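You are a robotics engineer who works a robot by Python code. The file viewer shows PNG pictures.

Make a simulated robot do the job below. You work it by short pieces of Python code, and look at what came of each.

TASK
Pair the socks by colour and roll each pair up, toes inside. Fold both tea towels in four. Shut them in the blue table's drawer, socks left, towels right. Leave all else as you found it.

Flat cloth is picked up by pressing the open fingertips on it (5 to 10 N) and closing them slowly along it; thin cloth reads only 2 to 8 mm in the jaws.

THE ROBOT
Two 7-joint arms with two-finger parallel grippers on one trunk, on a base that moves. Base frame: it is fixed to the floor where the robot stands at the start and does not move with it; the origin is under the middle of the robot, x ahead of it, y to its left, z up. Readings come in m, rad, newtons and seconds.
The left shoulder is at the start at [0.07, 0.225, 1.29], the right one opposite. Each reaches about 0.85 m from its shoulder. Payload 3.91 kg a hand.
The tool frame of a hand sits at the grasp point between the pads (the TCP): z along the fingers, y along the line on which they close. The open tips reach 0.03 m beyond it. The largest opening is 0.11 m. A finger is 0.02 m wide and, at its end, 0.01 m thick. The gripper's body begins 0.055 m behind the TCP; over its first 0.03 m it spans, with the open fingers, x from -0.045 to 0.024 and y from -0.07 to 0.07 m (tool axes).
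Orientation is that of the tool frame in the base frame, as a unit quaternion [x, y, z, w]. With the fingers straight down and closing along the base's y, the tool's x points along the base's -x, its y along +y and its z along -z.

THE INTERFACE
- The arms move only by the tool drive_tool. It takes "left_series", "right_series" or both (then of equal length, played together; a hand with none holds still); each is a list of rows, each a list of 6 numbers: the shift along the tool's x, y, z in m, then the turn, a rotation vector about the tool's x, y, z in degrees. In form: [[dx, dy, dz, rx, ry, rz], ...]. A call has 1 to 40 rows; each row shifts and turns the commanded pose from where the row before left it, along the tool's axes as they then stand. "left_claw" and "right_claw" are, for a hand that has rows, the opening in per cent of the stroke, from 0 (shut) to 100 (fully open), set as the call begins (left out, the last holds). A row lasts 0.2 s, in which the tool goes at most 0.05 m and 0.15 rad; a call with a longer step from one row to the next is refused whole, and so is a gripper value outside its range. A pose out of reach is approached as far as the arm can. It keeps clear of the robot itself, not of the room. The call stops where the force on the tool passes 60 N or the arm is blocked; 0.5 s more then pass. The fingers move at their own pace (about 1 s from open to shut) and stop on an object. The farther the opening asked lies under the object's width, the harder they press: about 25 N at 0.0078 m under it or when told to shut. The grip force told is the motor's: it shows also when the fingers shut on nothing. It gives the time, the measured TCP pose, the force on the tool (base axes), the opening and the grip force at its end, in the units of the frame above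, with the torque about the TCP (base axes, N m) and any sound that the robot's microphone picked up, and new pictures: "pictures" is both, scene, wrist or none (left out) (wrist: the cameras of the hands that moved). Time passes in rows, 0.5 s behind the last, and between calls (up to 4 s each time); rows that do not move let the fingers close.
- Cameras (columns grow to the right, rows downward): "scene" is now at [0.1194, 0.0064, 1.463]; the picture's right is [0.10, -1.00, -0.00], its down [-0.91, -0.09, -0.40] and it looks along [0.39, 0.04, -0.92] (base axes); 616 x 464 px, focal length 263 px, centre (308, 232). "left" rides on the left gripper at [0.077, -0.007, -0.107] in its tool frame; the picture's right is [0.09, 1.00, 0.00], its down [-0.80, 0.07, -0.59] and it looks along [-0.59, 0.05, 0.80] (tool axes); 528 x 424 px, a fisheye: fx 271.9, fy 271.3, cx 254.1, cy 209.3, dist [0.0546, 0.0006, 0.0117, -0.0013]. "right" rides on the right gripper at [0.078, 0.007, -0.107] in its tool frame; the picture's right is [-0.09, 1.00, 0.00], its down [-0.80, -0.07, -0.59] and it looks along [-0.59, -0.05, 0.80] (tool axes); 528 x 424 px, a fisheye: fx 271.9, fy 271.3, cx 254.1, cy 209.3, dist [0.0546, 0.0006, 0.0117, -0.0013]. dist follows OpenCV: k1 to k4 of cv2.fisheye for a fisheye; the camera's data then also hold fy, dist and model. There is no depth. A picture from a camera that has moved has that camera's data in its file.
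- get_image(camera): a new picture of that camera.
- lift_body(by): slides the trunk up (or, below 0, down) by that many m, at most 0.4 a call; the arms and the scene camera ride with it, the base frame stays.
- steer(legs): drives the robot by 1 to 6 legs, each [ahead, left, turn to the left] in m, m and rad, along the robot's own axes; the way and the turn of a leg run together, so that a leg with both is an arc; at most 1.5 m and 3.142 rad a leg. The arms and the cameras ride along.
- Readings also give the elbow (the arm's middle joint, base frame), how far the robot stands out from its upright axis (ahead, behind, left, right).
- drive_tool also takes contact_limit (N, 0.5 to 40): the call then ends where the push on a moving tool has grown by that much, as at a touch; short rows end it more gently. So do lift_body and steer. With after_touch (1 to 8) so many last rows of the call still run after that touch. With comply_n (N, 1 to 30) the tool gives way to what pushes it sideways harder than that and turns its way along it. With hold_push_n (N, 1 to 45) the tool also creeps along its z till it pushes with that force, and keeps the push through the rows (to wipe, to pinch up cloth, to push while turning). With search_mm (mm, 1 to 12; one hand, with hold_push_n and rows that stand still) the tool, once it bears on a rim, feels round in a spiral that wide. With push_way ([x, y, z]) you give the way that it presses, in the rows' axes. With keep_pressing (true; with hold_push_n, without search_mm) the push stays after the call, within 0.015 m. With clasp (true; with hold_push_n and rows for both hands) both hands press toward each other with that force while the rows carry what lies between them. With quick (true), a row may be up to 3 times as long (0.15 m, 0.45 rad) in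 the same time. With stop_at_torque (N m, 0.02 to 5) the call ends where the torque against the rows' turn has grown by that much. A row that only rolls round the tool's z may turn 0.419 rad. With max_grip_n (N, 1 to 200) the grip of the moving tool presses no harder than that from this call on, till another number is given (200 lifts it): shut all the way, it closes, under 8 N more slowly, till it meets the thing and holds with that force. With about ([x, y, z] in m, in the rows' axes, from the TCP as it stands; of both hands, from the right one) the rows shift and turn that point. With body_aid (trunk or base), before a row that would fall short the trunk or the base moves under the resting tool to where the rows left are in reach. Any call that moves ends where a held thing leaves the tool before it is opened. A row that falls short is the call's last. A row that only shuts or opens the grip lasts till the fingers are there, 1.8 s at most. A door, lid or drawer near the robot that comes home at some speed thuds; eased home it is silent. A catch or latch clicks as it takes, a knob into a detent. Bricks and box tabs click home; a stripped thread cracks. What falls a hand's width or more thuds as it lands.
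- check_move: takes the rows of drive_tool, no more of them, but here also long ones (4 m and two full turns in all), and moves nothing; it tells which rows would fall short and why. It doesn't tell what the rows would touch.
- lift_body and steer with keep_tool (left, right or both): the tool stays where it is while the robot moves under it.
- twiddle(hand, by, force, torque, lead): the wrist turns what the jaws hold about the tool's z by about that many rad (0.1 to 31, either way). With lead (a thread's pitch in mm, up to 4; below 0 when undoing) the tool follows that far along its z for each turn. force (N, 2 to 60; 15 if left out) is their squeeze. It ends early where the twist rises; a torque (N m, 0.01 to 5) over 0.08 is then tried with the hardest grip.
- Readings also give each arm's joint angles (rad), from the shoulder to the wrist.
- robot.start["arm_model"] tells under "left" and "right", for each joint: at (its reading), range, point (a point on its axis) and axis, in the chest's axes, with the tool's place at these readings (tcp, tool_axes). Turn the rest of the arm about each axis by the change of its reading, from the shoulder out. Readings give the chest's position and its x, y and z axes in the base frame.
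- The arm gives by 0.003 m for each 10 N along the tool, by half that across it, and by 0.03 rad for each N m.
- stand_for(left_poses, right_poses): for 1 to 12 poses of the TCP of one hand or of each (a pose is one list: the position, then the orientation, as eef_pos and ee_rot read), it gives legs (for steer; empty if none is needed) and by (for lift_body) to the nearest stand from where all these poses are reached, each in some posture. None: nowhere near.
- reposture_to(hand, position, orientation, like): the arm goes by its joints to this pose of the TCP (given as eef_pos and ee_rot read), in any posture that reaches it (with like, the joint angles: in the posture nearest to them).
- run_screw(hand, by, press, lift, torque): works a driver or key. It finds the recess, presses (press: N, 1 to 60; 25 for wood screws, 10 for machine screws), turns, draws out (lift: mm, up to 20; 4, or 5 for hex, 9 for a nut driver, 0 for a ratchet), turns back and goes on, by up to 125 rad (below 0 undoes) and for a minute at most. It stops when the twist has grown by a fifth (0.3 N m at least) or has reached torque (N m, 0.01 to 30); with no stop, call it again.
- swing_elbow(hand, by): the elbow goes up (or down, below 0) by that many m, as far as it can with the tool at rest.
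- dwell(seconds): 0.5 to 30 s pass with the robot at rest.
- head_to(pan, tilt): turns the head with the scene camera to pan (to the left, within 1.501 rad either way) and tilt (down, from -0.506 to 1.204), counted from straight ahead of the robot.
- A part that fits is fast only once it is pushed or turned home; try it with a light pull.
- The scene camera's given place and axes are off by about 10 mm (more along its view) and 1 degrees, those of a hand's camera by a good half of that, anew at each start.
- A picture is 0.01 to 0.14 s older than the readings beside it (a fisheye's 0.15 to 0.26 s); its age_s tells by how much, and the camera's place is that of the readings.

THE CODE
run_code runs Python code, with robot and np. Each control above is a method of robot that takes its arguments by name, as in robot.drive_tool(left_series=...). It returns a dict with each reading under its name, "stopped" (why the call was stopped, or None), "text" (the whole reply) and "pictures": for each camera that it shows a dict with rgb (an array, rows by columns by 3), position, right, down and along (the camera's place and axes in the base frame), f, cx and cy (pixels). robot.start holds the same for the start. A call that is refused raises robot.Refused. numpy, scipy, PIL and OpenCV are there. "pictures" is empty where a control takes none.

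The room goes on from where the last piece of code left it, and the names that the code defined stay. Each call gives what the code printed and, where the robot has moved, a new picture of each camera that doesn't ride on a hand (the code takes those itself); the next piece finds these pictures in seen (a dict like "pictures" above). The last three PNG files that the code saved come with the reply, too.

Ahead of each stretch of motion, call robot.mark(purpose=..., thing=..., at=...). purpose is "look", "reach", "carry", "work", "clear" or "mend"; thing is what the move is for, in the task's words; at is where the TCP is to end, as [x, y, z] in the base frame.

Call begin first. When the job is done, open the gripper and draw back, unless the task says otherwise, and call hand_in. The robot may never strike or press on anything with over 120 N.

Request:
begin()

```text
The code runs in /workdir/runs/start0.
time_s: 0.0
left_eef_pos: [0.3905, 0.2098, 0.8119]
left_ee_rot: [0.001, 1.0, 0.0, 0.0]
left_force: [0.0, 0.0, 0.0]
left_wrist_torque: [0.0, 0.0, 0.0]
left_finger_gap: 0.11
left_grasp_force: 0.1
left_joint angles: [-0.208, 0.016, -0.059, 1.866, 0.04, -1.655, 0.021]
left_elbow: [0.028, 0.229, 0.992]
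right_eef_pos: [0.4354, -0.0856, 0.8118]
right_ee_rot: [0.0, 1.0, 0.0, 0.0]
right_force: [0.0, 0.0, 0.0]
right_wrist_torque: [0.0, 0.0, 0.0]
right_finger_gap: 0.11
right_grasp_force: 0.0
right_joint angles: [1.122, 0.442, -1.665, 1.48, -1.236, -0.377, 2.566]
right_elbow: [0.321, -0.335, 1.167]
trunk travel left (down, up): [-0.785, 0.155]
robot x, y, heading: [-0.0008, 0.0036, 0.002]
stands out: [0.52, 0.26, 0.28, 0.4]
chest position: [0.0043, 0.0001, 1.2898]
chest axes: [[1.0, 0.0, -0.0033], [0.0, 1.0, 0.0], [0.0033, 0.0, 1.0]]
head pan, tilt: [0.098, 1.161]
at 0 s; pictures: scene
```

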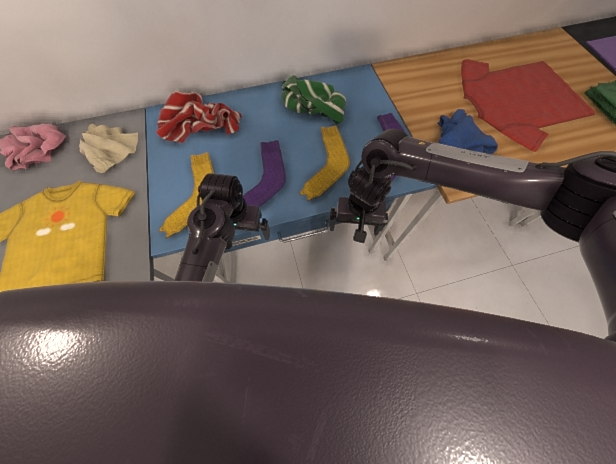

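```python
from PIL import Image
import cv2, json
print(robot.start.keys())
print(robot.start['text'])
def save(p,name,scale=2):
    im=Image.fromarray(p['rgb']); im=im.resize((im.width*scale,im.height*scale),Image.LANCZOS); im.save(name)
P={}
for c in ['scene','left','right']:
    r=robot.get_image(camera=c)
    p=r['pictures'][c]; P[c]=p
    print(c,{k:v for k,v in p.items() if k!='rgb'})
    save(p,c+'.png',2)
print(robot.start['arm_model'])
```

```text
dict_keys(['stopped', 'text', 'time_s', 'left_eef_pos', 'left_ee_rot', 'left_force', 'left_wrist_torque', 'left_finger_gap', 'left_grasp_force', 'left_joint angles', 'left_elbow', 'right_eef_pos', 'right_ee_rot', 'right_force', 'right_wrist_torque', 'right_finger_gap', 'right_grasp_force', 'right_joint angles', 'right_elbow', 'trunk travel left (down, up)', 'robot x, y, heading', 'stands out', 'chest position', 'chest axes', 'head pan, tilt', 'pictures', 'arm_model'])
time_s: 0.0
left_eef_pos: [0.3905, 0.2098, 0.8119]
left_ee_rot: [0.001, 1.0, 0.0, 0.0]
left_force: [0.0, 0.0, 0.0]
left_wrist_torque: [0.0, 0.0, 0.0]
left_finger_gap: 0.11
left_grasp_force: 0.1
left_joint angles: [-0.208, 0.016, -0.059, 1.866, 0.04, -1.655, 0.021]
left_elbow: [0.028, 0.229, 0.992]
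right_eef_pos: [0.4354, -0.0856, 0.8118]
right_ee_rot: [0.0, 1.0, 0.0, 0.0]
right_force: [0.0, 0.0, 0.0]
right_wrist_torque: [0.0, 0.0, 0.0]
right_finger_gap: 0.11
right_grasp_force: 0.0
right_joint angles: [1.122, 0.442, -1.665, 1.48, -1.236, -0.377, 2.566]
right_elbow: [0.321, -0.335, 1.167]
trunk travel left (down, up): [-0.785, 0.155]
robot x, y, heading: [-0.0008, 0.0036, 0.002]
stands out: [0.52, 0.26, 0.28, 0.4]
chest position: [0.0043, 0.0001, 1.2898]
chest axes: [[1.0, 0.0, -0.0033], [0.0, 1.0, 0.0], [0.0033, 0.0, 1.0]]
head pan, tilt: [0.098, 1.161]
scene {'position': array([0.1194, 0.0064, 1.463 ]), 'right': array([ 9.770e-02, -9.952e-01, -3.000e-04]), 'down': array([-0.9139, -0.0896, -0.3959]), 'along': array([ 0.394 ,  0.0389, -0.9183]), 'f': 262.8, 'cx': 308.0, 'cy': 232.0, 'age_s': 0.039}
left {'position': array([0.314 , 0.2027, 0.9193]), 'right': array([-8.770e-02,  9.961e-01, -7.000e-04]), 'down': array([0.8014, 0.0709, 0.594 ]), 'along': array([ 0.5918,  0.0515, -0.8045]), 'f': 271.9, 'cx': 254.1, 'cy': 209.3, 'fy': 271.3, 'dist': array([ 0.0546,  0.0006,  0.0117, -0.0013]), 'model': 'fisheye', 'age_s': 0.231}
right {'position': array([ 0.3583, -0.0792,  0.9189]), 'right': array([ 0.0873,  0.9962, -0.0011]), 'down': array([ 0.8008, -0.0695,  0.5948]), 'along': array([ 0.5924, -0.0529, -0.8039]), 'f': 271.9, 'cx': 254.1, 'cy': 209.3, 'fy': 271.3, 'dist': array([ 0.0546,  0.0006,  0.0117, -0.0013]), 'model': 'fisheye', 'age_s': 0.183}
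{'left': {'at': [-0.20804, 0.01658, -0.05899, 1.86558, 0.03927, -1.65422, 0.02059], 'range': [[-1.15192, 2.96706], [-0.40143, 2.56563], [-2.56563, 2.56563], [0.03491, 2.51327], [-1.46608, 1.46608], [-2.00713, 2.00713], [-3.00197, 3.00197]], 'point': [[0.0657, 0.1549, 0.0004], [0.0657, 0.2249, 0.0004], [0.0474, 0.2264, -0.0877], [0.0243, 0.2287, -0.2974], [0.3094, 0.2113, -0.2918], [0.3841, 0.2096, -0.2851], [0.3844, 0.2097, -0.3401]], 'axis': [[0.0, -1.0, 0.0], [0.9791, 0.0, -0.2033], [0.2033, -0.0165, 0.979], [-0.0611, -0.9981, -0.0042], [-0.0894, 0.0013, 0.996], [-0.0219, -0.9998, -0.0007], [-0.0062, -0.0005, 1.0]], 'slides': [False, False, False, False, False, False, False], 'tcp': [0.3852, 0.2097, -0.4751], 'tool_axes': [[-1.0, 0.0013, -0.0062], [0.0013, 1.0, 0.0005], [0.0062, 0.0005, -1.0]]}, 'right': {'at': [1.12277, 0.44139, -1.66539, 1.48074, -1.23657, -0.37751, 2.56598], 'range': [[-1.15192, 2.96706], [-0.40143, 2.56563], [-2.56563, 2.56563], [0.03491, 2.51327], [-1.46608, 1.46608], [-2.00713, 2.00713], [-3.00197, 3.00197]], 'point': [[0.0657, -0.1551, 0.0004], [0.0657, -0.2251, 0.0004], [0.1392, -0.2635, -0.0346], [0.3174, -0.3352, -0.1217], [0.4514, -0.1008, -0.215], [0.4287, -0.0857, -0.2849], [0.4291, -0.0857, -0.3399]], 'axis': [[0.0, -1.0, 0.0], [-0.4303, 0.0, -0.9027], [0.8162, -0.4271, -0.389], [0.4647, 0.0853, 0.8813], [0.782, -0.5063, -0.3634], [0.5447, 0.8386, 0.0038], [0.0068, 0.0001, -1.0]], 'slides': [False, False, False, False, False, False, False], 'tcp': [0.43, -0.0857, -0.4749], 'tool_axes': [[-1.0, 0.0005, -0.0068], [0.0005, 1.0, 0.0002], [0.0068, 0.0001, -1.0]]}}
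at 0 s; pictures: scene.png, left.png, right.png
```

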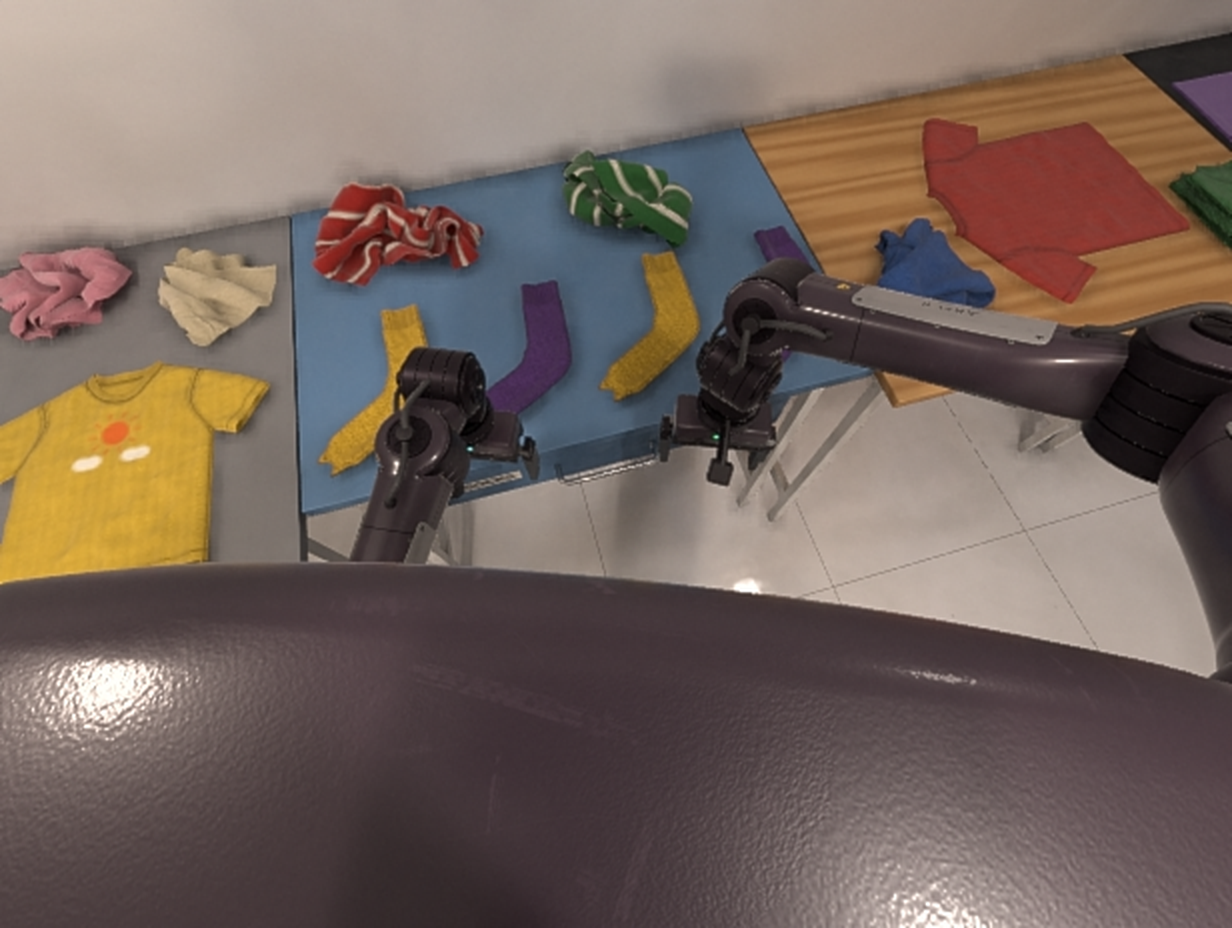

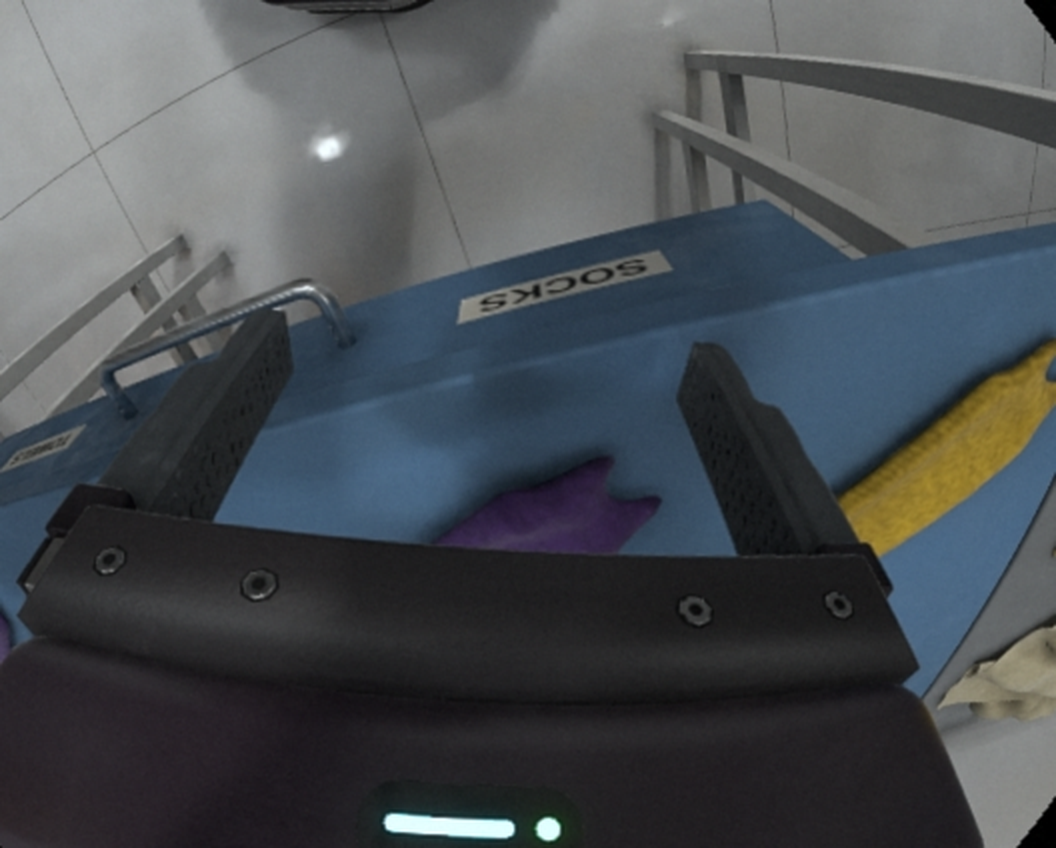

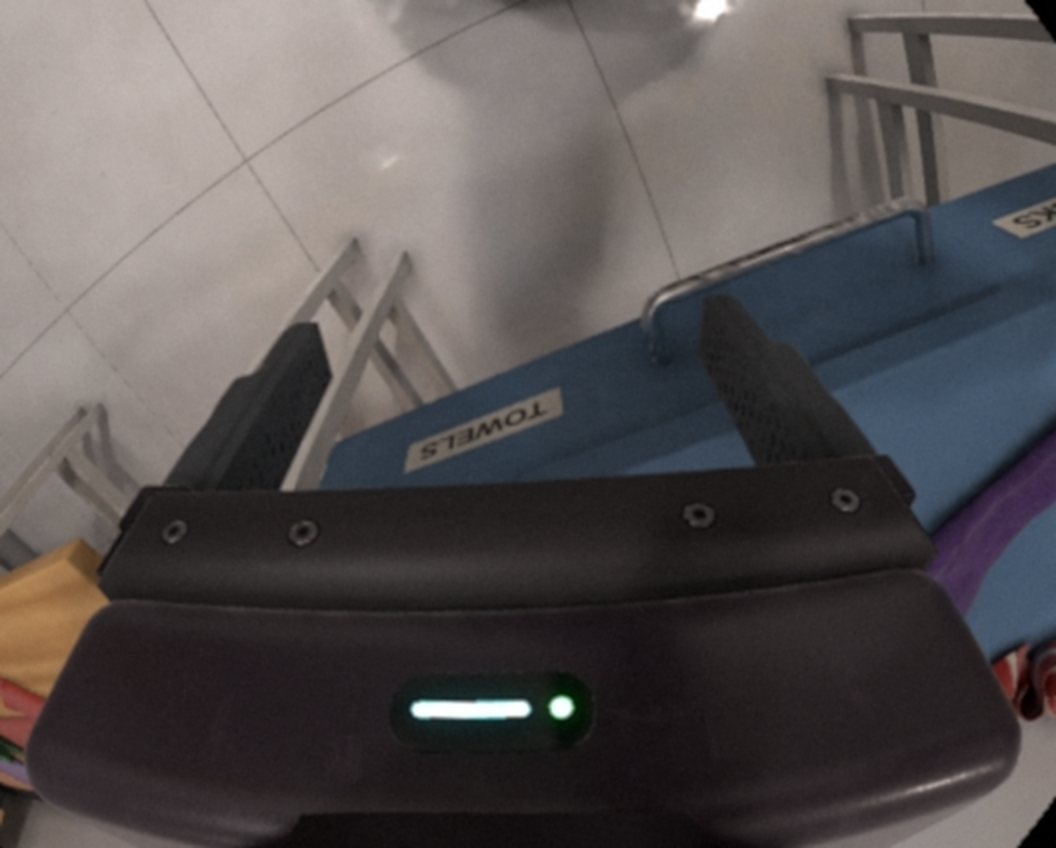

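```python
from scipy.spatial.transform import Rotation as Rot
def ray(p,u,v):
    if p.get('model')=='fisheye':
        K=np.array([[p['f'],0,p['cx']],[0,p['fy'],p['cy']],[0,0,1.]])
        x=(u-p['cx'])/p['f']; y=(v-p['cy'])/p['fy']; td=np.hypot(x,y); t=td; k=p['dist']
        for i in range(30):
            t=td/(1+k[0]*t**2+k[1]*t**4+k[2]*t**6+k[3]*t**8)
        s=np.sin(t)/max(td,1e-9); d=np.array([x*s,y*s,np.cos(t)])
    else:
        d=np.array([(u-p['cx'])/p['f'],(v-p['cy'])/p['f'],1.])
    w=d[0]*np.array(p['right'])+d[1]*np.array(p['down'])+d[2]*np.array(p['along'])
    return np.array(p['position']),w/np.linalg.norm(w)
def onz(p,u,v,z):
    o,d=ray(p,u,v); return o+d*(z-o[2])/d[2]
def proj(p,X):
    X=np.asarray(X,float); D=X-np.array(p['position'])
    x=D@np.array(p['right']); y=D@np.array(p['down']); z=D@np.array(p['along'])
    if p.get('model')=='fisheye':
        r=np.hypot(x,y); t=np.arctan2(r,z); k=p['dist']
        td=t*(1+k[0]*t**2+k[1]*t**4+k[2]*t**6+k[3]*t**8)
        s=td/np.maximum(r,1e-9)
        return np.stack([p['cx']+p['f']*x*s,p['cy']+p['fy']*y*s],-1)
    return np.stack([p['cx']+p['f']*x/z,p['cy']+p['f']*y/z],-1)
def tri(obs):
    A=np.zeros((3,3));b=np.zeros(3)
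    for p,u,v in obs:
        o,d=ray(p,u,v); M=np.eye(3)-np.outer(d,d); A+=M; b+=M@o
    X=np.linalg.solve(A,b)
    return X,[np.round(proj(p,X)-np.array([u,v]),1) for p,u,v in obs]
def crop(p,box,name,scale=6):
    im=Image.fromarray(p['rgb']).crop(box); im=im.resize((im.width*scale,im.height*scale),Image.BICUBIC); im.save(name)
S=P['scene'];L=P['left'];R=P['right']
crop(S,(130,50,460,290),'a.png',4)
np.set_printoptions(precision=4,suppress=True)
print('handle left foot',tri([(L,346/2,341/2),(R,925/2,259/2)]))
print('handle right foot',tri([(L,127/2,412/2),(R,660/2,358/2)]))
print('socks label end', tri([(L,458/2,322/2),(R,1017/2,238/2)]))
print('towels label end', tri([(L,84/2,426/2),(R,561/2,389/2)]))
print('yellow toe', tri([(L,1052/2,343/2),(S,334/2,475/2)]))
```

```text
handle left foot (array([0.4471, 0.1323, 0.6826]), [array([0. , 0.2]), array([-0. , -0.2])])
handle right foot (array([ 0.4997, -0.0148,  0.6863]), [array([-0. , -0.8]), array([0.2, 1. ])])
socks label end (array([0.4293, 0.1891, 0.6899]), [array([0. , 0.6]), array([-0.1, -0.5])])
towels label end (array([ 0.5206, -0.0651,  0.6782]), [array([-0.1, -1.2]), array([0.3, 1.5])])
yellow toe (array([0.3629, 0.4343, 0.7694]), [array([ 0.5, -2.3]), array([ 0.1, -0.7])])
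at 0 s; pictures: a.png
```

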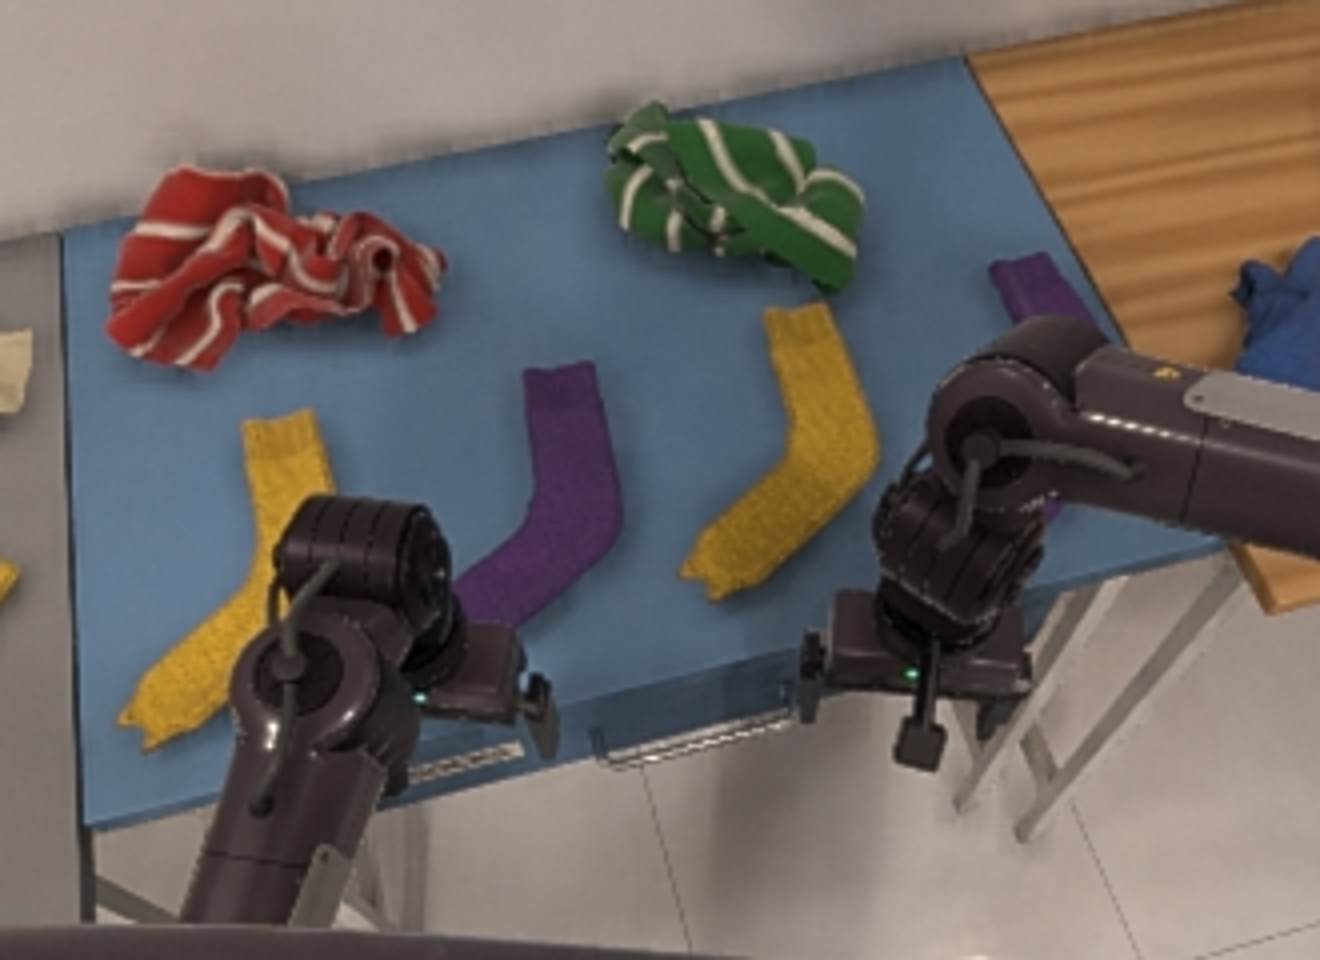

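```python
def topdown(p,z,xr,yr,res=0.001,name=None,grid=0.1,F=None,marks=()):
    # image: up=+x, left=+y (in frame F: origin o, angle a)
    xs=np.arange(xr[1],xr[0],-res); ys=np.arange(yr[1],yr[0],-res)
    X,Y=np.meshgrid(xs,ys,indexing='ij')
    if F is not None:
        o,a=F; Xw=o[0]+np.cos(a)*X-np.sin(a)*Y; Yw=o[1]+np.sin(a)*X+np.cos(a)*Y
    else: Xw,Yw=X,Y
    W=np.stack([Xw,Yw,np.full_like(X,z)],-1)
    uv=proj(p,W).astype(np.float32)
    im=cv2.remap(p['rgb'],uv[...,0],uv[...,1],cv2.INTER_CUBIC)
    im=np.ascontiguousarray(im)
    if grid:
        ov=im.copy()
        for x in np.arange(np.ceil(xr[0]/grid)*grid,xr[1],grid):
            r=int(round((xr[1]-x)/res)); cv2.line(ov,(0,r),(im.shape[1],r),(255,255,255),1); cv2.putText(im,'%.2f'%x,(2,r-2),0,0.45,(255,255,0),1); cv2.putText(ov,'%.2f'%x,(2,r-2),0,0.45,(255,255,0),1)
        for y in np.arange(np.ceil(yr[0]/grid)*grid,yr[1],grid):
            c=int(round((yr[1]-y)/res)); cv2.line(ov,(c,0),(c,im.shape[0]),(255,255,255),1); cv2.putText(im,'%.2f'%y,(c+2,12),0,0.45,(255,255,0),1); cv2.putText(ov,'%.2f'%y,(c+2,12),0,0.45,(255,255,0),1)
        im=cv2.addWeighted(im,0.75,ov,0.25,0)
    for m in marks:
        cv2.circle(im,(int(round((yr[1]-m[1])/res)),int(round((xr[1]-m[0])/res))),4,(0,255,255),1)
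    if name: Image.fromarray(im).save(name)
    return im
# table front edge from wrist cams
for z in (0.74,0.75,0.76,0.77):
    a=[onz(L,u/2,v/2,z) for u,v in [(300,418),(600,338),(900,252),(1050,222)]]
    b=[onz(R,u/2,v/2,z) for u,v in [(600,472),(1040,304),(840,385)]]
    s=[onz(S,130+u/4,50+v/4,z) for u,v in [(84,824),(1228,540),(965,57),(62,234)]]
    print(z,np.array(a)[:,:2].tolist(),'\n',np.array(b)[:,:2].tolist(),'\n',np.array(s)[:,:2].round(3).tolist())
topdown(S,0.755,(0.1,1.2),(-0.7,0.8),0.00125,'a.png');
topdown(L,0.755,(0.2,0.7),(-0.2,0.6),0.001,'b.png');
topdown(R,0.755,(0.2,0.7),(-0.2,0.6),0.001,'c.png');
```

```text
0.74 [[0.4534225159086103, 0.12556637321245684], [0.40545004643207405, 0.24508836450500315], [0.3521566808240468, 0.3586989657887815], [0.3207661850478361, 0.4363965158294868]] 
 [[0.5232792903173912, -0.052741958162576534], [0.4452529779656016, 0.16170385860779385], [0.4844668269682446, 0.05437012969802703]] 
 [[0.31, 0.48], [0.636, -0.363], [1.206, -0.149], [0.873, 0.694]]
0.75 [[0.44564658083283726, 0.1298683044331787], [0.4003496534353047, 0.24272426163244304], [0.3500285893112723, 0.34999852151723765], [0.3203888183413199, 0.4233626889566766]] 
 [[0.5140574183041217, -0.054220887275903726], [0.4403925543789274, 0.14823801966940403], [0.4774144610113835, 0.046903940223570514]] 
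 [[0.308, 0.474], [0.629, -0.358], [1.191, -0.147], [0.863, 0.685]]
0.76 [[0.43787064575706425, 0.13417023565390057], [0.39524926043853537, 0.2403601587598829], [0.3479004977984978, 0.3412980772456938], [0.32001145163480366, 0.41032886208386643]] 
 [[0.5048355462908521, -0.055699816389230924], [0.43553213079225317, 0.1347721807310142], [0.4703620950545225, 0.039437750749114]] 
 [[0.305, 0.467], [0.621, -0.353], [1.176, -0.145], [0.852, 0.675]]
0.77 [[0.43009471068129124, 0.13847216687462244], [0.390148867441766, 0.23799605588732275], [0.3457724062857233, 0.3325976329741499], [0.3196340849282874, 0.3972950352110562]] 
 [[0.4956136742775826, -0.05717874550255811], [0.43067170720557896, 0.12130634179262438], [0.4633097290976614, 0.03197156127465749]] 
 [[0.303, 0.46], [0.614, -0.348], [1.161, -0.143], [0.842, 0.666]]
at 0 s; pictures: a.png, b.png, c.png
```

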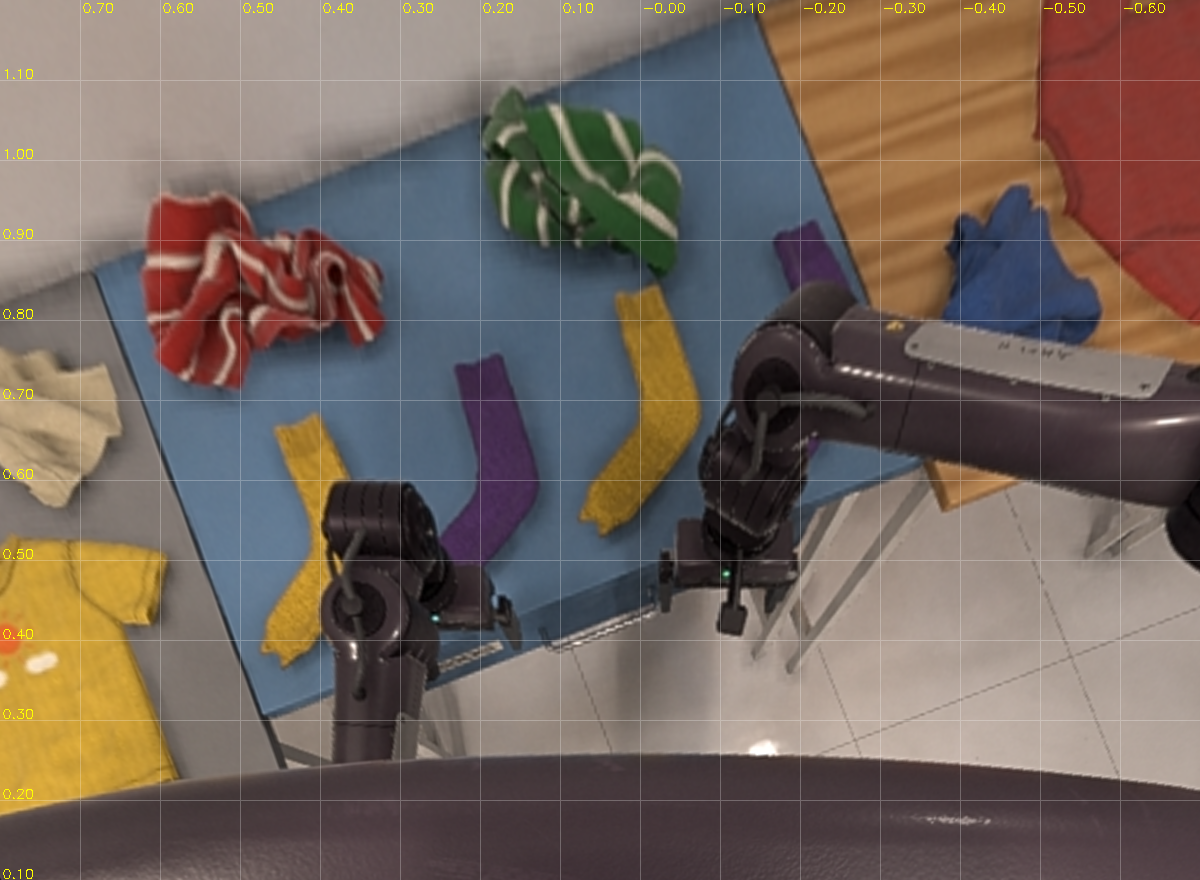

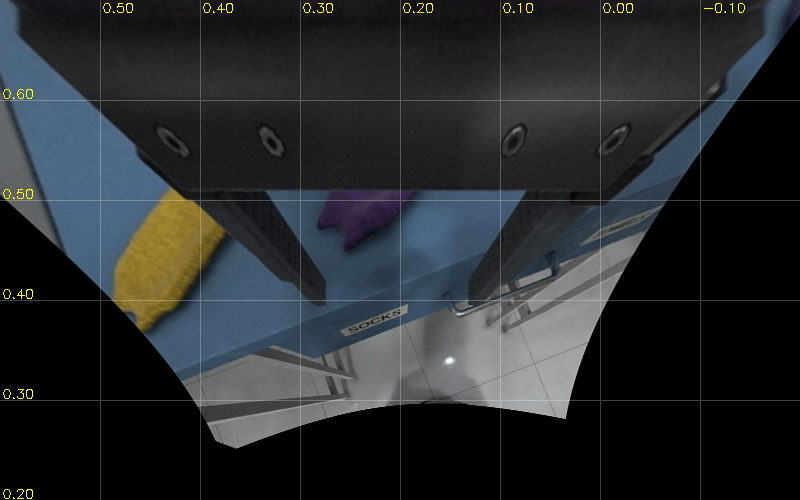

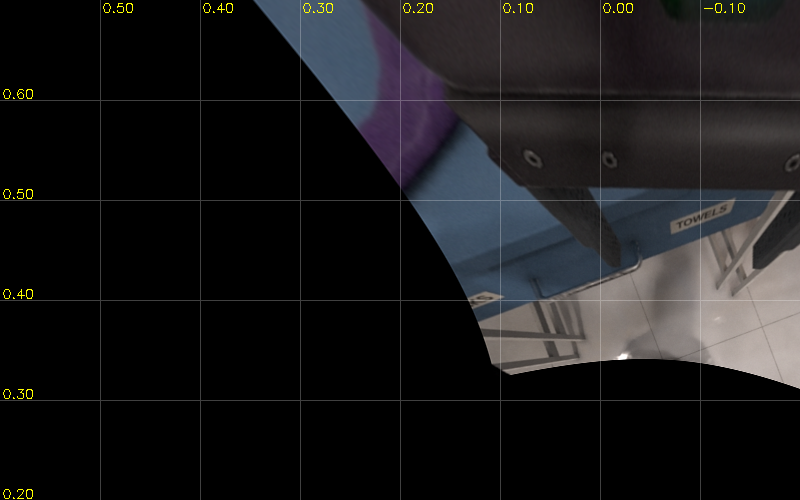

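```python
from scipy.optimize import least_squares
AM=robot.start['arm_model']
ST=dict(robot.start)
def fk_chest(h,q,allpts=False):
    m=AM[h]; Rr=np.eye(3); t=np.zeros(3); pts=[]
    for i in range(7):
        a=np.array(m['axis'][i]); a=a/np.linalg.norm(a); p=np.array(m['point'][i])
        pts.append(Rr@p+t)
        Ri=Rot.from_rotvec(a*(q[i]-m['at'][i])).as_matrix()
        t=t+Rr@(p-Ri@p); Rr=Rr@Ri
    T=np.array(m['tool_axes']).T
    pos=Rr@np.array(m['tcp'])+t
    return (pos,Rr@T,pts) if allpts else (pos,Rr@T)
def chest(st=None):
    st=st or ST
    return np.array(st['chest position']),np.array(st['chest axes']).T
def fk(h,q,ch=None):
    c,C=ch or chest(); p,Rm=fk_chest(h,q); return c+C@p,C@Rm
for h in ('left','right'):
    print(fk(h,ST[h+'_joint angles']),ST[h+'_eef_pos'])
    print(fk_chest(h,np.zeros(7),True))
TA=np.radians(21.1); TO=np.array([0.4685,0.058]); TZ=0.75
topdown(S,0.752,(-0.15,0.7),(-0.6,0.6),0.001,'a.png',F=(TO,TA));
print('base front',onz(L,350/2,13/2,0.0),onz(L,350/2,13/2,0.1),onz(L,350/2,13/2,0.2))
r=robot.check_move(left_series=[[0,0,-0.1,0,0,0]]); print(r)
```

```text
(array([0.3879, 0.2096, 0.8136]), array([[-1.    ,  0.0001,  0.0026],
       [ 0.0001,  1.    , -0.0001],
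       [-0.0026, -0.0001, -1.    ]])) [0.3905, 0.2098, 0.8119]
(array([ 0.0685,  0.2249, -0.8496]), array([[-1.    ,  0.    ,  0.0034],
       [ 0.    ,  1.    ,  0.    ],
       [-0.0034,  0.    , -1.    ]]), [array([0.0657, 0.1549, 0.0004]), array([0.0657, 0.2249, 0.0004]), array([ 0.066 ,  0.2249, -0.0896]), array([ 0.0867,  0.2249, -0.2996]), array([ 0.0677,  0.225 , -0.5846]), array([ 0.068 ,  0.2249, -0.6596]), array([ 0.0681,  0.225 , -0.7146])])
(array([ 0.4327, -0.0859,  0.8132]), array([[-1.    ,  0.0021,  0.0028],
       [ 0.0021,  1.    ,  0.0005],
       [-0.0028,  0.0006, -1.    ]])) [0.4354, -0.0856, 0.8118]
(array([ 0.0684, -0.225 , -0.8496]), array([[-1.    ,  0.0002,  0.0032],
       [ 0.0002,  1.    ,  0.0001],
       [-0.0032,  0.0002, -1.    ]]), [array([ 0.0657, -0.1551,  0.0004]), array([ 0.0657, -0.2251,  0.0004]), array([ 0.066 , -0.225 , -0.0896]), array([ 0.0867, -0.225 , -0.2995]), array([ 0.0676, -0.225 , -0.5845]), array([ 0.0679, -0.225 , -0.6596]), array([ 0.068 , -0.225 , -0.7146])])
base front [ 0.2401 -0.0478  0.    ] [ 0.2482 -0.0206  0.1   ] [0.2562 0.0067 0.2   ]
{'stopped': None, 'text': "left hand would fall short: row 1 (row 1: the arm would meet the robot's body; short by 0.1 m and 0.0 rad; another posture of the arm reaches the last pose; with body_aid the robot looks for a place from which the rows are in reach)", 'left hand would fall short': "row 1 (row 1: the arm would meet the robot's body; short by 0.1 m and 0.0 rad; another posture of the arm reaches the last pose; with body_aid the robot looks for a place from which the rows are in reach)", 'pictures': {}}
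at 0 s; pictures: scene, a.png
```

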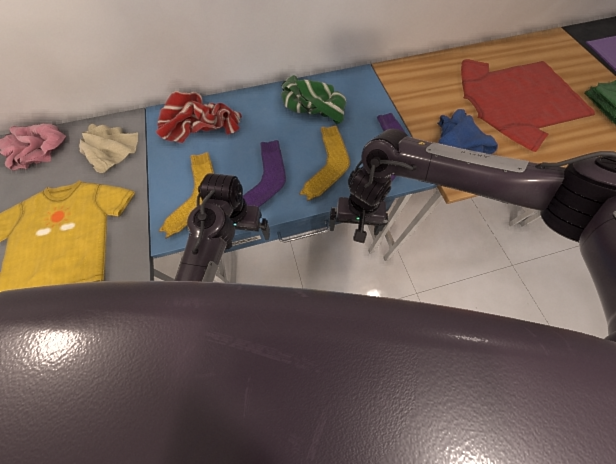

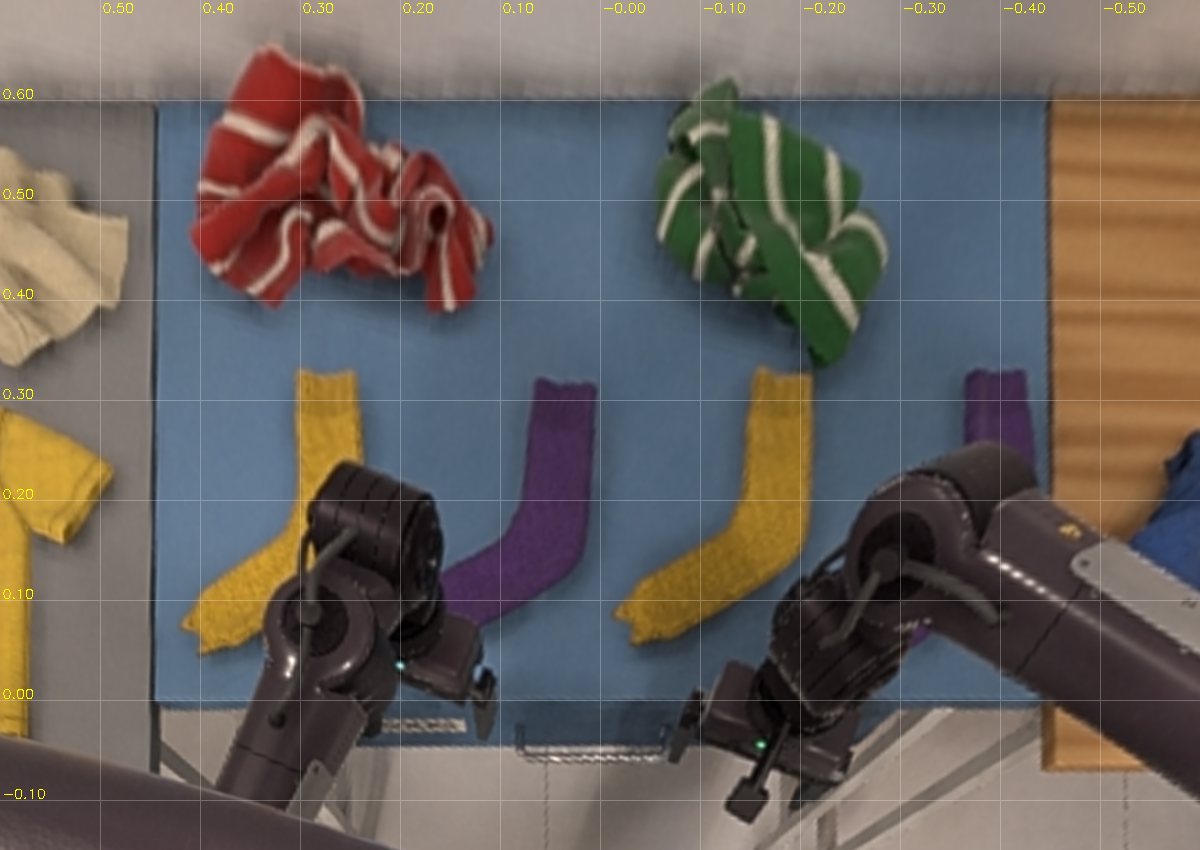

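```python
lib=r'''
import numpy as np, cv2
from PIL import Image
from scipy.spatial.transform import Rotation as Rot, Slerp
from scipy.optimize import least_squares
def RT(): return Rot.from_euler('z',TA).as_matrix()
def W(u,v,h=0.):
    return np.array([TO[0],TO[1],TZ])+RT()@np.array([u,v,h])
def T(p):
    return RT().T@(np.asarray(p)-np.array([TO[0],TO[1],TZ]))
DOWN=np.diag([-1.,1,-1])
def ori(yaw=0,pitch=0,side=0,roll=0):
    # table frame; yaw about vertical, pitch>0: fingers point ahead (away from camera), side>0: fingers point to tool +y, roll about tool z
    return RT()@Rot.from_euler('z',yaw,degrees=True).as_matrix()@DOWN@Rot.from_euler('y',-pitch,degrees=True).as_matrix()@Rot.from_euler('x',-side,degrees=True).as_matrix()@Rot.from_euler('z',roll,degrees=True).as_matrix()
def quat(R): return Rot.from_matrix(R).as_quat().tolist()
def pose(h): return np.array(ST[h+'_eef_pos'],float),Rot.from_quat(ST[h+'_ee_rot']).as_matrix()
def tipT(h):
    p,R=pose(h); return T(p+R[:,2]*0.03)
def tip(u,v,hh,R): return (W(u,v,hh)-R[:,2]*0.03,R)
def upd(r,show=True):
    for k,v in r.items():
        if k not in('pictures','text'): ST[k]=v
    for k,v in r.get('pictures',{}).items(): P[k]=v
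    if show:
        s='t=%.1f stop=%s'%(ST['time_s'],r.get('stopped'))
        for h in('left','right'):
            s+=' | %s tip %s F%s gap %.4f g%.0f'%(h[0],np.round(tipT(h),3).tolist(),np.round(RT().T@np.array(ST[h+'_force']),1).tolist(),ST[h+'_finger_gap'],ST[h+'_grasp_force'])
        print(s)
        known=set(robot.start.keys())
        ex={k:v for k,v in r.items() if k not in known}
        if ex: print('   ',ex)
    return r
def baseT():
    x,y,a=ST['robot x, y, heading']; t=T([x,y,0]); return np.array([t[0],t[1],np.degrees(a-TA)])
def chest_at(u,v,ang,z):
    a=TA+np.radians(ang); p=W(u,v); p[2]=z
    return p+np.array([np.cos(a),np.sin(a),0])*0.006,Rot.from_euler('z',a).as_matrix()
def ik(h,p,R,q0,ch=None,w=0.01):
    ch=ch or chest(); lo,hi=np.array(AM[h]['range']).T
    q0=np.clip(q0,lo+1e-3,hi-1e-3)
    def f(q):
        pp,RR=fk(h,q,ch)
        return np.r_[pp-p,0.3*Rot.from_matrix(RR@R.T).as_rotvec(),w*(q-q0)]
    s=least_squares(f,q0,bounds=(lo,hi)); e=f(s.x)
    return s.x,np.linalg.norm(e[:3]),np.linalg.norm(e[3:6])/0.3
def dense(start,wps,blend=0.0,n=60):
    # polyline through waypoints, corners rounded
    ps=[start[0]]+[w[0] for w in wps]; Rs=[start[1]]+[w[1] for w in wps]
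    L=[0]
    for i in range(1,len(ps)):
        d=np.linalg.norm(ps[i]-ps[i-1]); a=Rot.from_matrix(Rs[i-1].T@Rs[i]).magnitude()
        L.append(max(d,a*0.05/0.15,1e-5))
    return np.array(ps),Rot.from_matrix(np.array(Rs)),np.array(L)
def plan(paths,step=0.04,astep=0.13,smooth=1,ease=True):
    # paths: {hand:[(p,R),...]} equal numbers of waypoints, played together
    D={h:dense(pose(h),w) for h,w in paths.items()}
    K=len(next(iter(paths.values())))
    step=np.broadcast_to(step,(K,))
    seg=np.zeros(K)
    for h,(ps,Rs,L) in D.items():
        for i in range(K):
            seg[i]=max(seg[i],np.linalg.norm(ps[i+1]-ps[i])/step[i],(Rs[i].inv()*Rs[i+1]).magnitude()/astep,1e-3)
    tt=np.r_[0,np.cumsum(seg)]; tot=tt[-1]
    if ease and tot>2.5:
        n=int(np.ceil(tot+1)); w=np.ones(n); w[0]=0.55; w[-1]=0.45
    else:
        n=max(1,int(np.ceil(tot-1e-6))); w=np.ones(n)
    ts=np.minimum(np.cumsum(w)/w.sum()*tot,tot)
    out={}
    for h,(ps,Rs,L) in D.items():
        sl=Slerp(tt,Rs); Pp=np.stack([np.interp(ts,tt,ps[:,j]) for j in range(3)],1); RR=sl(ts).as_matrix()
        Pp=np.vstack([ps[0],Pp])
        for k in range(smooth):
            Q=Pp.copy(); Q[1:-1]=0.2*Pp[:-2]+0.6*Pp[1:-1]+0.2*Pp[2:]; Pp=Q
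        out[h]=[(Pp[i+1],RR[i]) for i in range(n)]
    return out
def rows_of(h,seq,start=None):
    p,R=start or pose(h); rows=[]
    for p2,R2 in seq:
        rows.append(np.r_[R.T@(p2-p),np.degrees(Rot.from_matrix(R.T@R2).as_rotvec())].round(6).tolist()); p,R=p2,R2
    return rows
def series(paths,**k):
    o=plan(paths,**k); return {h+'_series':rows_of(h,s) for h,s in o.items()}
def check(paths,**k):
    s=series(paths,**k); r=robot.check_move(**s); print('check',len(next(iter(s.values()))),'rows:',r['text']); return r
def go(paths,step=0.04,astep=0.13,smooth=1,hold=0,ease=True,**kw):
    s=series(paths,step=step,astep=astep,smooth=smooth,ease=ease)
    for k in s: s[k]+= [[0]*6]*hold
    kw.setdefault('pictures','none')
    n=len(next(iter(s.values())))
    for i in range(0,n,40):
        r=upd(robot.drive_tool(**{k:v[i:i+40] for k,v in s.items()},**kw))
        if r['stopped']: break
    for h,w in paths.items():
        p,R=pose(h); e=np.linalg.norm(p-w[-1][0]); a=Rot.from_matrix(R.T@w[-1][1]).magnitude()
        if e>0.004 or a>0.03: print('   !!',h,'off by',round(e,4),round(a,3))
    return r
def still(hands,n=1,**kw):
    kw.setdefault('pictures','none')
    return upd(robot.drive_tool(**{h+'_series':[[0]*6]*n for h in hands},**kw))
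def pic(c):
    P[c]=robot.get_image(camera=c)['pictures'][c]; return P[c]
def top(c,ur=(-0.1,0.65),vr=(-0.55,0.55),h=0.003,res=0.001,name='a.png',grid=0.1,marks=(),fresh=True):
    p=pic(c) if fresh else (P[c] if isinstance(c,str) else c)
    return topdown(p,TZ+h,ur,vr,res,name,grid,F=(TO,TA),marks=marks)
def wrist(c,name,scale=2,fresh=True):
    p=pic(c) if fresh else P[c]
    im=Image.fromarray(p['rgb'][::-1,::-1].copy()); im.resize((im.width*scale,im.height*scale),Image.BICUBIC).save(name)
def wuv(c,x,y,scale=2):
    # pixel of the turned, enlarged wrist picture -> raw pixel
    return 527-((x+0.5)/scale-0.5),423-((y+0.5)/scale-0.5)
def drive_to(u,v,ang=0,**kw):
    x,y,a=ST['robot x, y, heading']; p=W(u,v); d=p[:2]-np.array([x,y]); da=TA+np.radians(ang)-a
    c,s=np.cos(a),np.sin(a); dl=np.array([c*d[0]+s*d[1],-s*d[0]+c*d[1]])
    if abs(da)>1e-3:
        A=np.array([[np.sin(da),-(1-np.cos(da))],[1-np.cos(da),np.sin(da)]])/da; dl=np.linalg.solve(A,dl)
    r=upd(robot.steer(legs=[[float(dl[0]),float(dl[1]),float(da)]],**kw)); print('base',baseT()); return r
def mark(purpose,thing,at): robot.mark(purpose=purpose,thing=thing,at=[float(x) for x in at])
'''
open('lib.py','w').write(lib); exec(lib)
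print(baseT(),tipT('left'),tipT('right'))
print(ori(0,30)[:,2]@RT(),ori(0,0,30)[:,2]@RT())
qn={'left':np.array([0.3,0.5,-0.3,1.5,0,-1.5,0]),'right':np.array([0.3,0.5,-0.3,1.5,0,-1.5,0])}
for b in [(-0.30,0.12,0,1.15),(-0.27,0.15,0,1.15),(-0.28,0.15,15,1.15),(-0.28,0.15,15,1.2)]:
    ch=chest_at(*b); print(b)
    for h,t in [('left',tip(0.09,0.375,0,ori(32))),('right',tip(0.285,0.275,0,ori(90))),('left',tip(0.1,-0.06,0,ori(32))),('right',tip(0.285,-0.18,0,ori(90)))]:
        print('  ',h,ik(h,*t,qn[h],ch,w=0.003))
def pp(t): return list(map(float,t[0]))+quat(t[1])
print(robot.stand_for(left_poses=[pp(tip(0.09,0.375,0,ori(32))),pp(tip(0.1,-0.06,0,ori(32)))],right_poses=[pp(tip(0.285,0.275,0,ori(90))),pp(tip(0.285,-0.18,0,ori(90)))]))
```

```text
[ -0.4574   0.1182 -20.9854] [-0.0181  0.1697  0.0319] [-0.0826 -0.1221  0.0318]
[ 0.5   -0.    -0.866] [-0.     0.5   -0.866]
(-0.3, 0.12, 0, 1.15)
   left (array([-0.1302,  0.1654, -0.066 ,  2.0896,  0.3991, -1.9796,  0.2764]), np.float64(3.439259645766308e-05), np.float64(4.799861953665709e-05))
   right (array([ 0.986 , -0.4014, -0.4336,  0.4784, -0.8887, -1.3549, -0.1181]), np.float64(0.028427595460983408), np.float64(0.0780230098106787))
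   left (array([ 0.4084, -0.3875, -0.964 ,  1.2545,  0.5316, -1.833 ,  1.0509]), np.float64(4.066660196902143e-05), np.float64(0.00018206766381194416))
   right (array([ 0.5579,  0.0169,  0.3236,  1.253 , -0.6191, -1.8429, -1.2544]), np.float64(3.785133658320819e-05), np.float64(0.0002371676908403013))
(-0.27, 0.15, 0, 1.15)
   left (array([-0.2206,  0.2028, -0.1667,  2.188 ,  0.4204, -1.9687,  0.3764]), np.float64(3.862500719849941e-05), np.float64(4.850525843357393e-05))
   right (array([ 0.9952, -0.4014, -0.4139,  0.465 , -1.0786, -1.4023,  0.056 ]), np.float64(0.0057569863200282855), np.float64(0.0173915675136365))
   left (array([ 0.3451, -0.4014, -1.0018,  1.2973,  0.3405, -1.8171,  1.2779]), np.float64(0.00746943559045769), np.float64(0.014712107412215009))
   right (array([ 0.4766,  0.0102,  0.401 ,  1.3837, -0.5926, -1.8844, -1.365 ]), np.float64(4.6694213519735533e-05), np.float64(0.0002575786428189524))
(-0.28, 0.15, 15, 1.15)
   left (array([ 0.0456,  0.1194, -0.4287,  1.9603,  0.3324, -1.9754,  0.4153]), np.float64(2.887404103299777e-05), np.float64(4.35486604383953e-05))
   right (array([ 0.5816, -0.2322, -0.2072,  1.1465, -0.3666, -1.7802, -0.6486]), np.float64(2.575372225767254e-05), np.float64(0.00014264218172618077))
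   left (array([ 0.241 , -0.4014, -1.1543,  1.3563,  0.1213, -1.7134,  1.3692]), np.float64(0.05368533514461601), np.float64(0.11736330271969622))
   right (array([ 0.348 ,  0.0766,  0.7192,  1.569 , -0.517 , -1.9284, -1.5247]), np.float64(6.242131813023357e-05), np.float64(0.00029922418537406143))
(-0.28, 0.15, 15, 1.2)
   left (array([-0.0108,  0.0956, -0.4131,  1.862 ,  0.3347, -1.8306,  0.3877]), np.float64(2.400433373352432e-05), np.float64(3.962896626021977e-05))
   right (array([ 0.5798, -0.1974, -0.2417,  1.0239, -0.4043, -1.6407, -0.596 ]), np.float64(3.6697990616899035e-05), np.float64(0.00014795308515866873))
   left (array([ 0.2298, -0.4014, -1.1104,  1.2341, -0.0854, -1.5878,  1.5329]), np.float64(0.04848461817047878), np.float64(0.11320182771918481))
   right (array([ 0.3129,  0.098 ,  0.7331,  1.4487, -0.6704, -1.7969, -1.3787]), np.float64(6.470792886181464e-05), np.float64(0.00030532031497297385))
{'stopped': None, 'text': 'legs: [[0.375, 0.0, 0.0], [0.0, 0.0, 1.047]]\nby: -0.1', 'legs': [[0.375, 0.0, 0.0], [0.0, 0.0, 1.047]], 'by': -0.1, 'pictures': {}}
at 0 s; pictures: scene
```

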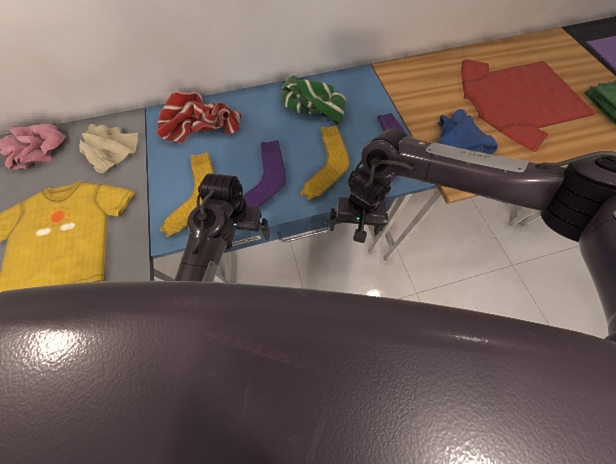

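```python
for nm,(u,v) in {'blue FR leg':(370,251),'wood FL leg':(385,259)}.items(): print(nm,T(onz(S,u,v,0)))
for nm,(u,v) in {'L1':(686/2,60/2),'L2':(660/2,220/2),'L3':(693/2,215/2),'L4':(656/2,120/2)}.items(): print(nm,T(onz(L,u,v,0)))
def rel_now(t,b):
    # pose t as it will be relative to base b=(u,v,ang), expressed at the present base
    a=TA+np.radians(b[2]); pb=W(b[0],b[1]); pb[2]=0
    x,y,a0=ST['robot x, y, heading']; Rz=Rot.from_euler('z',a0-a).as_matrix()
    return (np.array([x,y,0])+Rz@(t[0]-pb),Rz@t[1])
b=(-0.31,0.20,15)
tl=rel_now(tip(0.09,0.375,0.10,ori(32)),b); tr=rel_now(tip(0.285,0.275,0.10,ori(90)),b)
print(tl[0],tr[0])
check({'left':[tl],'right':[tr]})
ch=chest_at(*b,1.29)
for h,t in [('left',tip(0.09,0.375,0,ori(32))),('right',tip(0.285,0.275,0,ori(90)))]:
    print('  ',h,ik(h,*t,qn[h],ch,w=0.003))
tl0=rel_now(tip(0.09,0.375,0.0,ori(32)),b); tr0=rel_now(tip(0.285,0.275,0.0,ori(90)),b)
check({'left':[tl,tl0],'right':[tr,tr0]})
```

```text
blue FR leg [ 0.049  -0.4093 -0.75  ]
wood FL leg [-0.0203 -0.4757 -0.75  ]
L1 [-0.0381  0.4655 -0.75  ]
L2 [ 0.2203  0.374  -0.75  ]
L3 [ 0.2242  0.4341 -0.75  ]
L4 [ 0.0485  0.3979 -0.75  ]
[0.4307 0.07   0.88  ] [ 0.5935 -0.0768  0.88  ]
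check 12 rows: every row is in reach
   left (array([ 0.0464, -0.0278, -0.4758,  1.5081,  0.3274, -1.5649,  0.4457]), np.float64(1.5077969349426409e-05), np.float64(5.2358450730969864e-05))
   right (array([ 0.6586, -0.0925, -0.2673,  0.695 , -0.4092, -1.3381, -0.6422]), np.float64(0.00010570481762149112), np.float64(0.00022801500532275036))
check 14 rows: every row is in reach
at 0 s; pictures: scene
```

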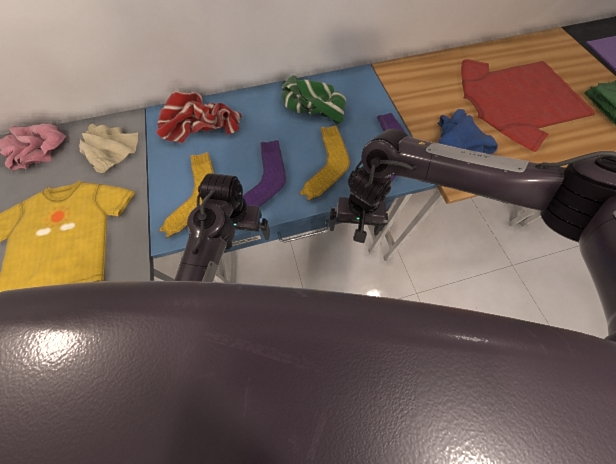

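```python
mark('reach','yellow sock',tip(0.09,0.375,0.10,ori(32))[0])
go({'left':[tl],'right':[tr]},left_claw=42,right_claw=42)
drive_to(*b)
print(ST['left_joint angles'],ST['right_joint angles'],ST['stands out'],ST['chest position'])
top('scene',name='a.png'); wrist('left','b.png'); wrist('right','c.png')
```

```text
t=4.2 stop=None | l tip [-0.032, 0.025, 0.1] F[0.9, 3.7, 0.5] gap 0.0458 g0 | r tip [0.066, -0.171, 0.101] F[0.1, 0.8, 0.0] gap 0.0458 g0
    {"left joints allow a turn about the tool's z of": [0.175, -2.967], "right joints allow a turn about the tool's z of": [2.269, -4.538]}
t=6.9 stop=None | l tip [0.084, 0.377, 0.101] F[0.0, 1.7, -1.9] gap 0.0458 g0 | r tip [0.278, 0.278, 0.101] F[-1.3, 1.3, 0.1] gap 0.0458 g0
base [-0.3109  0.1974 15.2255]
[0.049, -0.028, -0.401, 1.796, -0.019, -1.852, 0.723] [1.429, 0.094, -1.895, 0.819, -1.223, 0.12, 1.028] [0.65, 0.26, 0.28, 0.31] [0.1098, 0.1327, 1.2898]
at 7 s; pictures: scene, a.png, b.png, c.png
```

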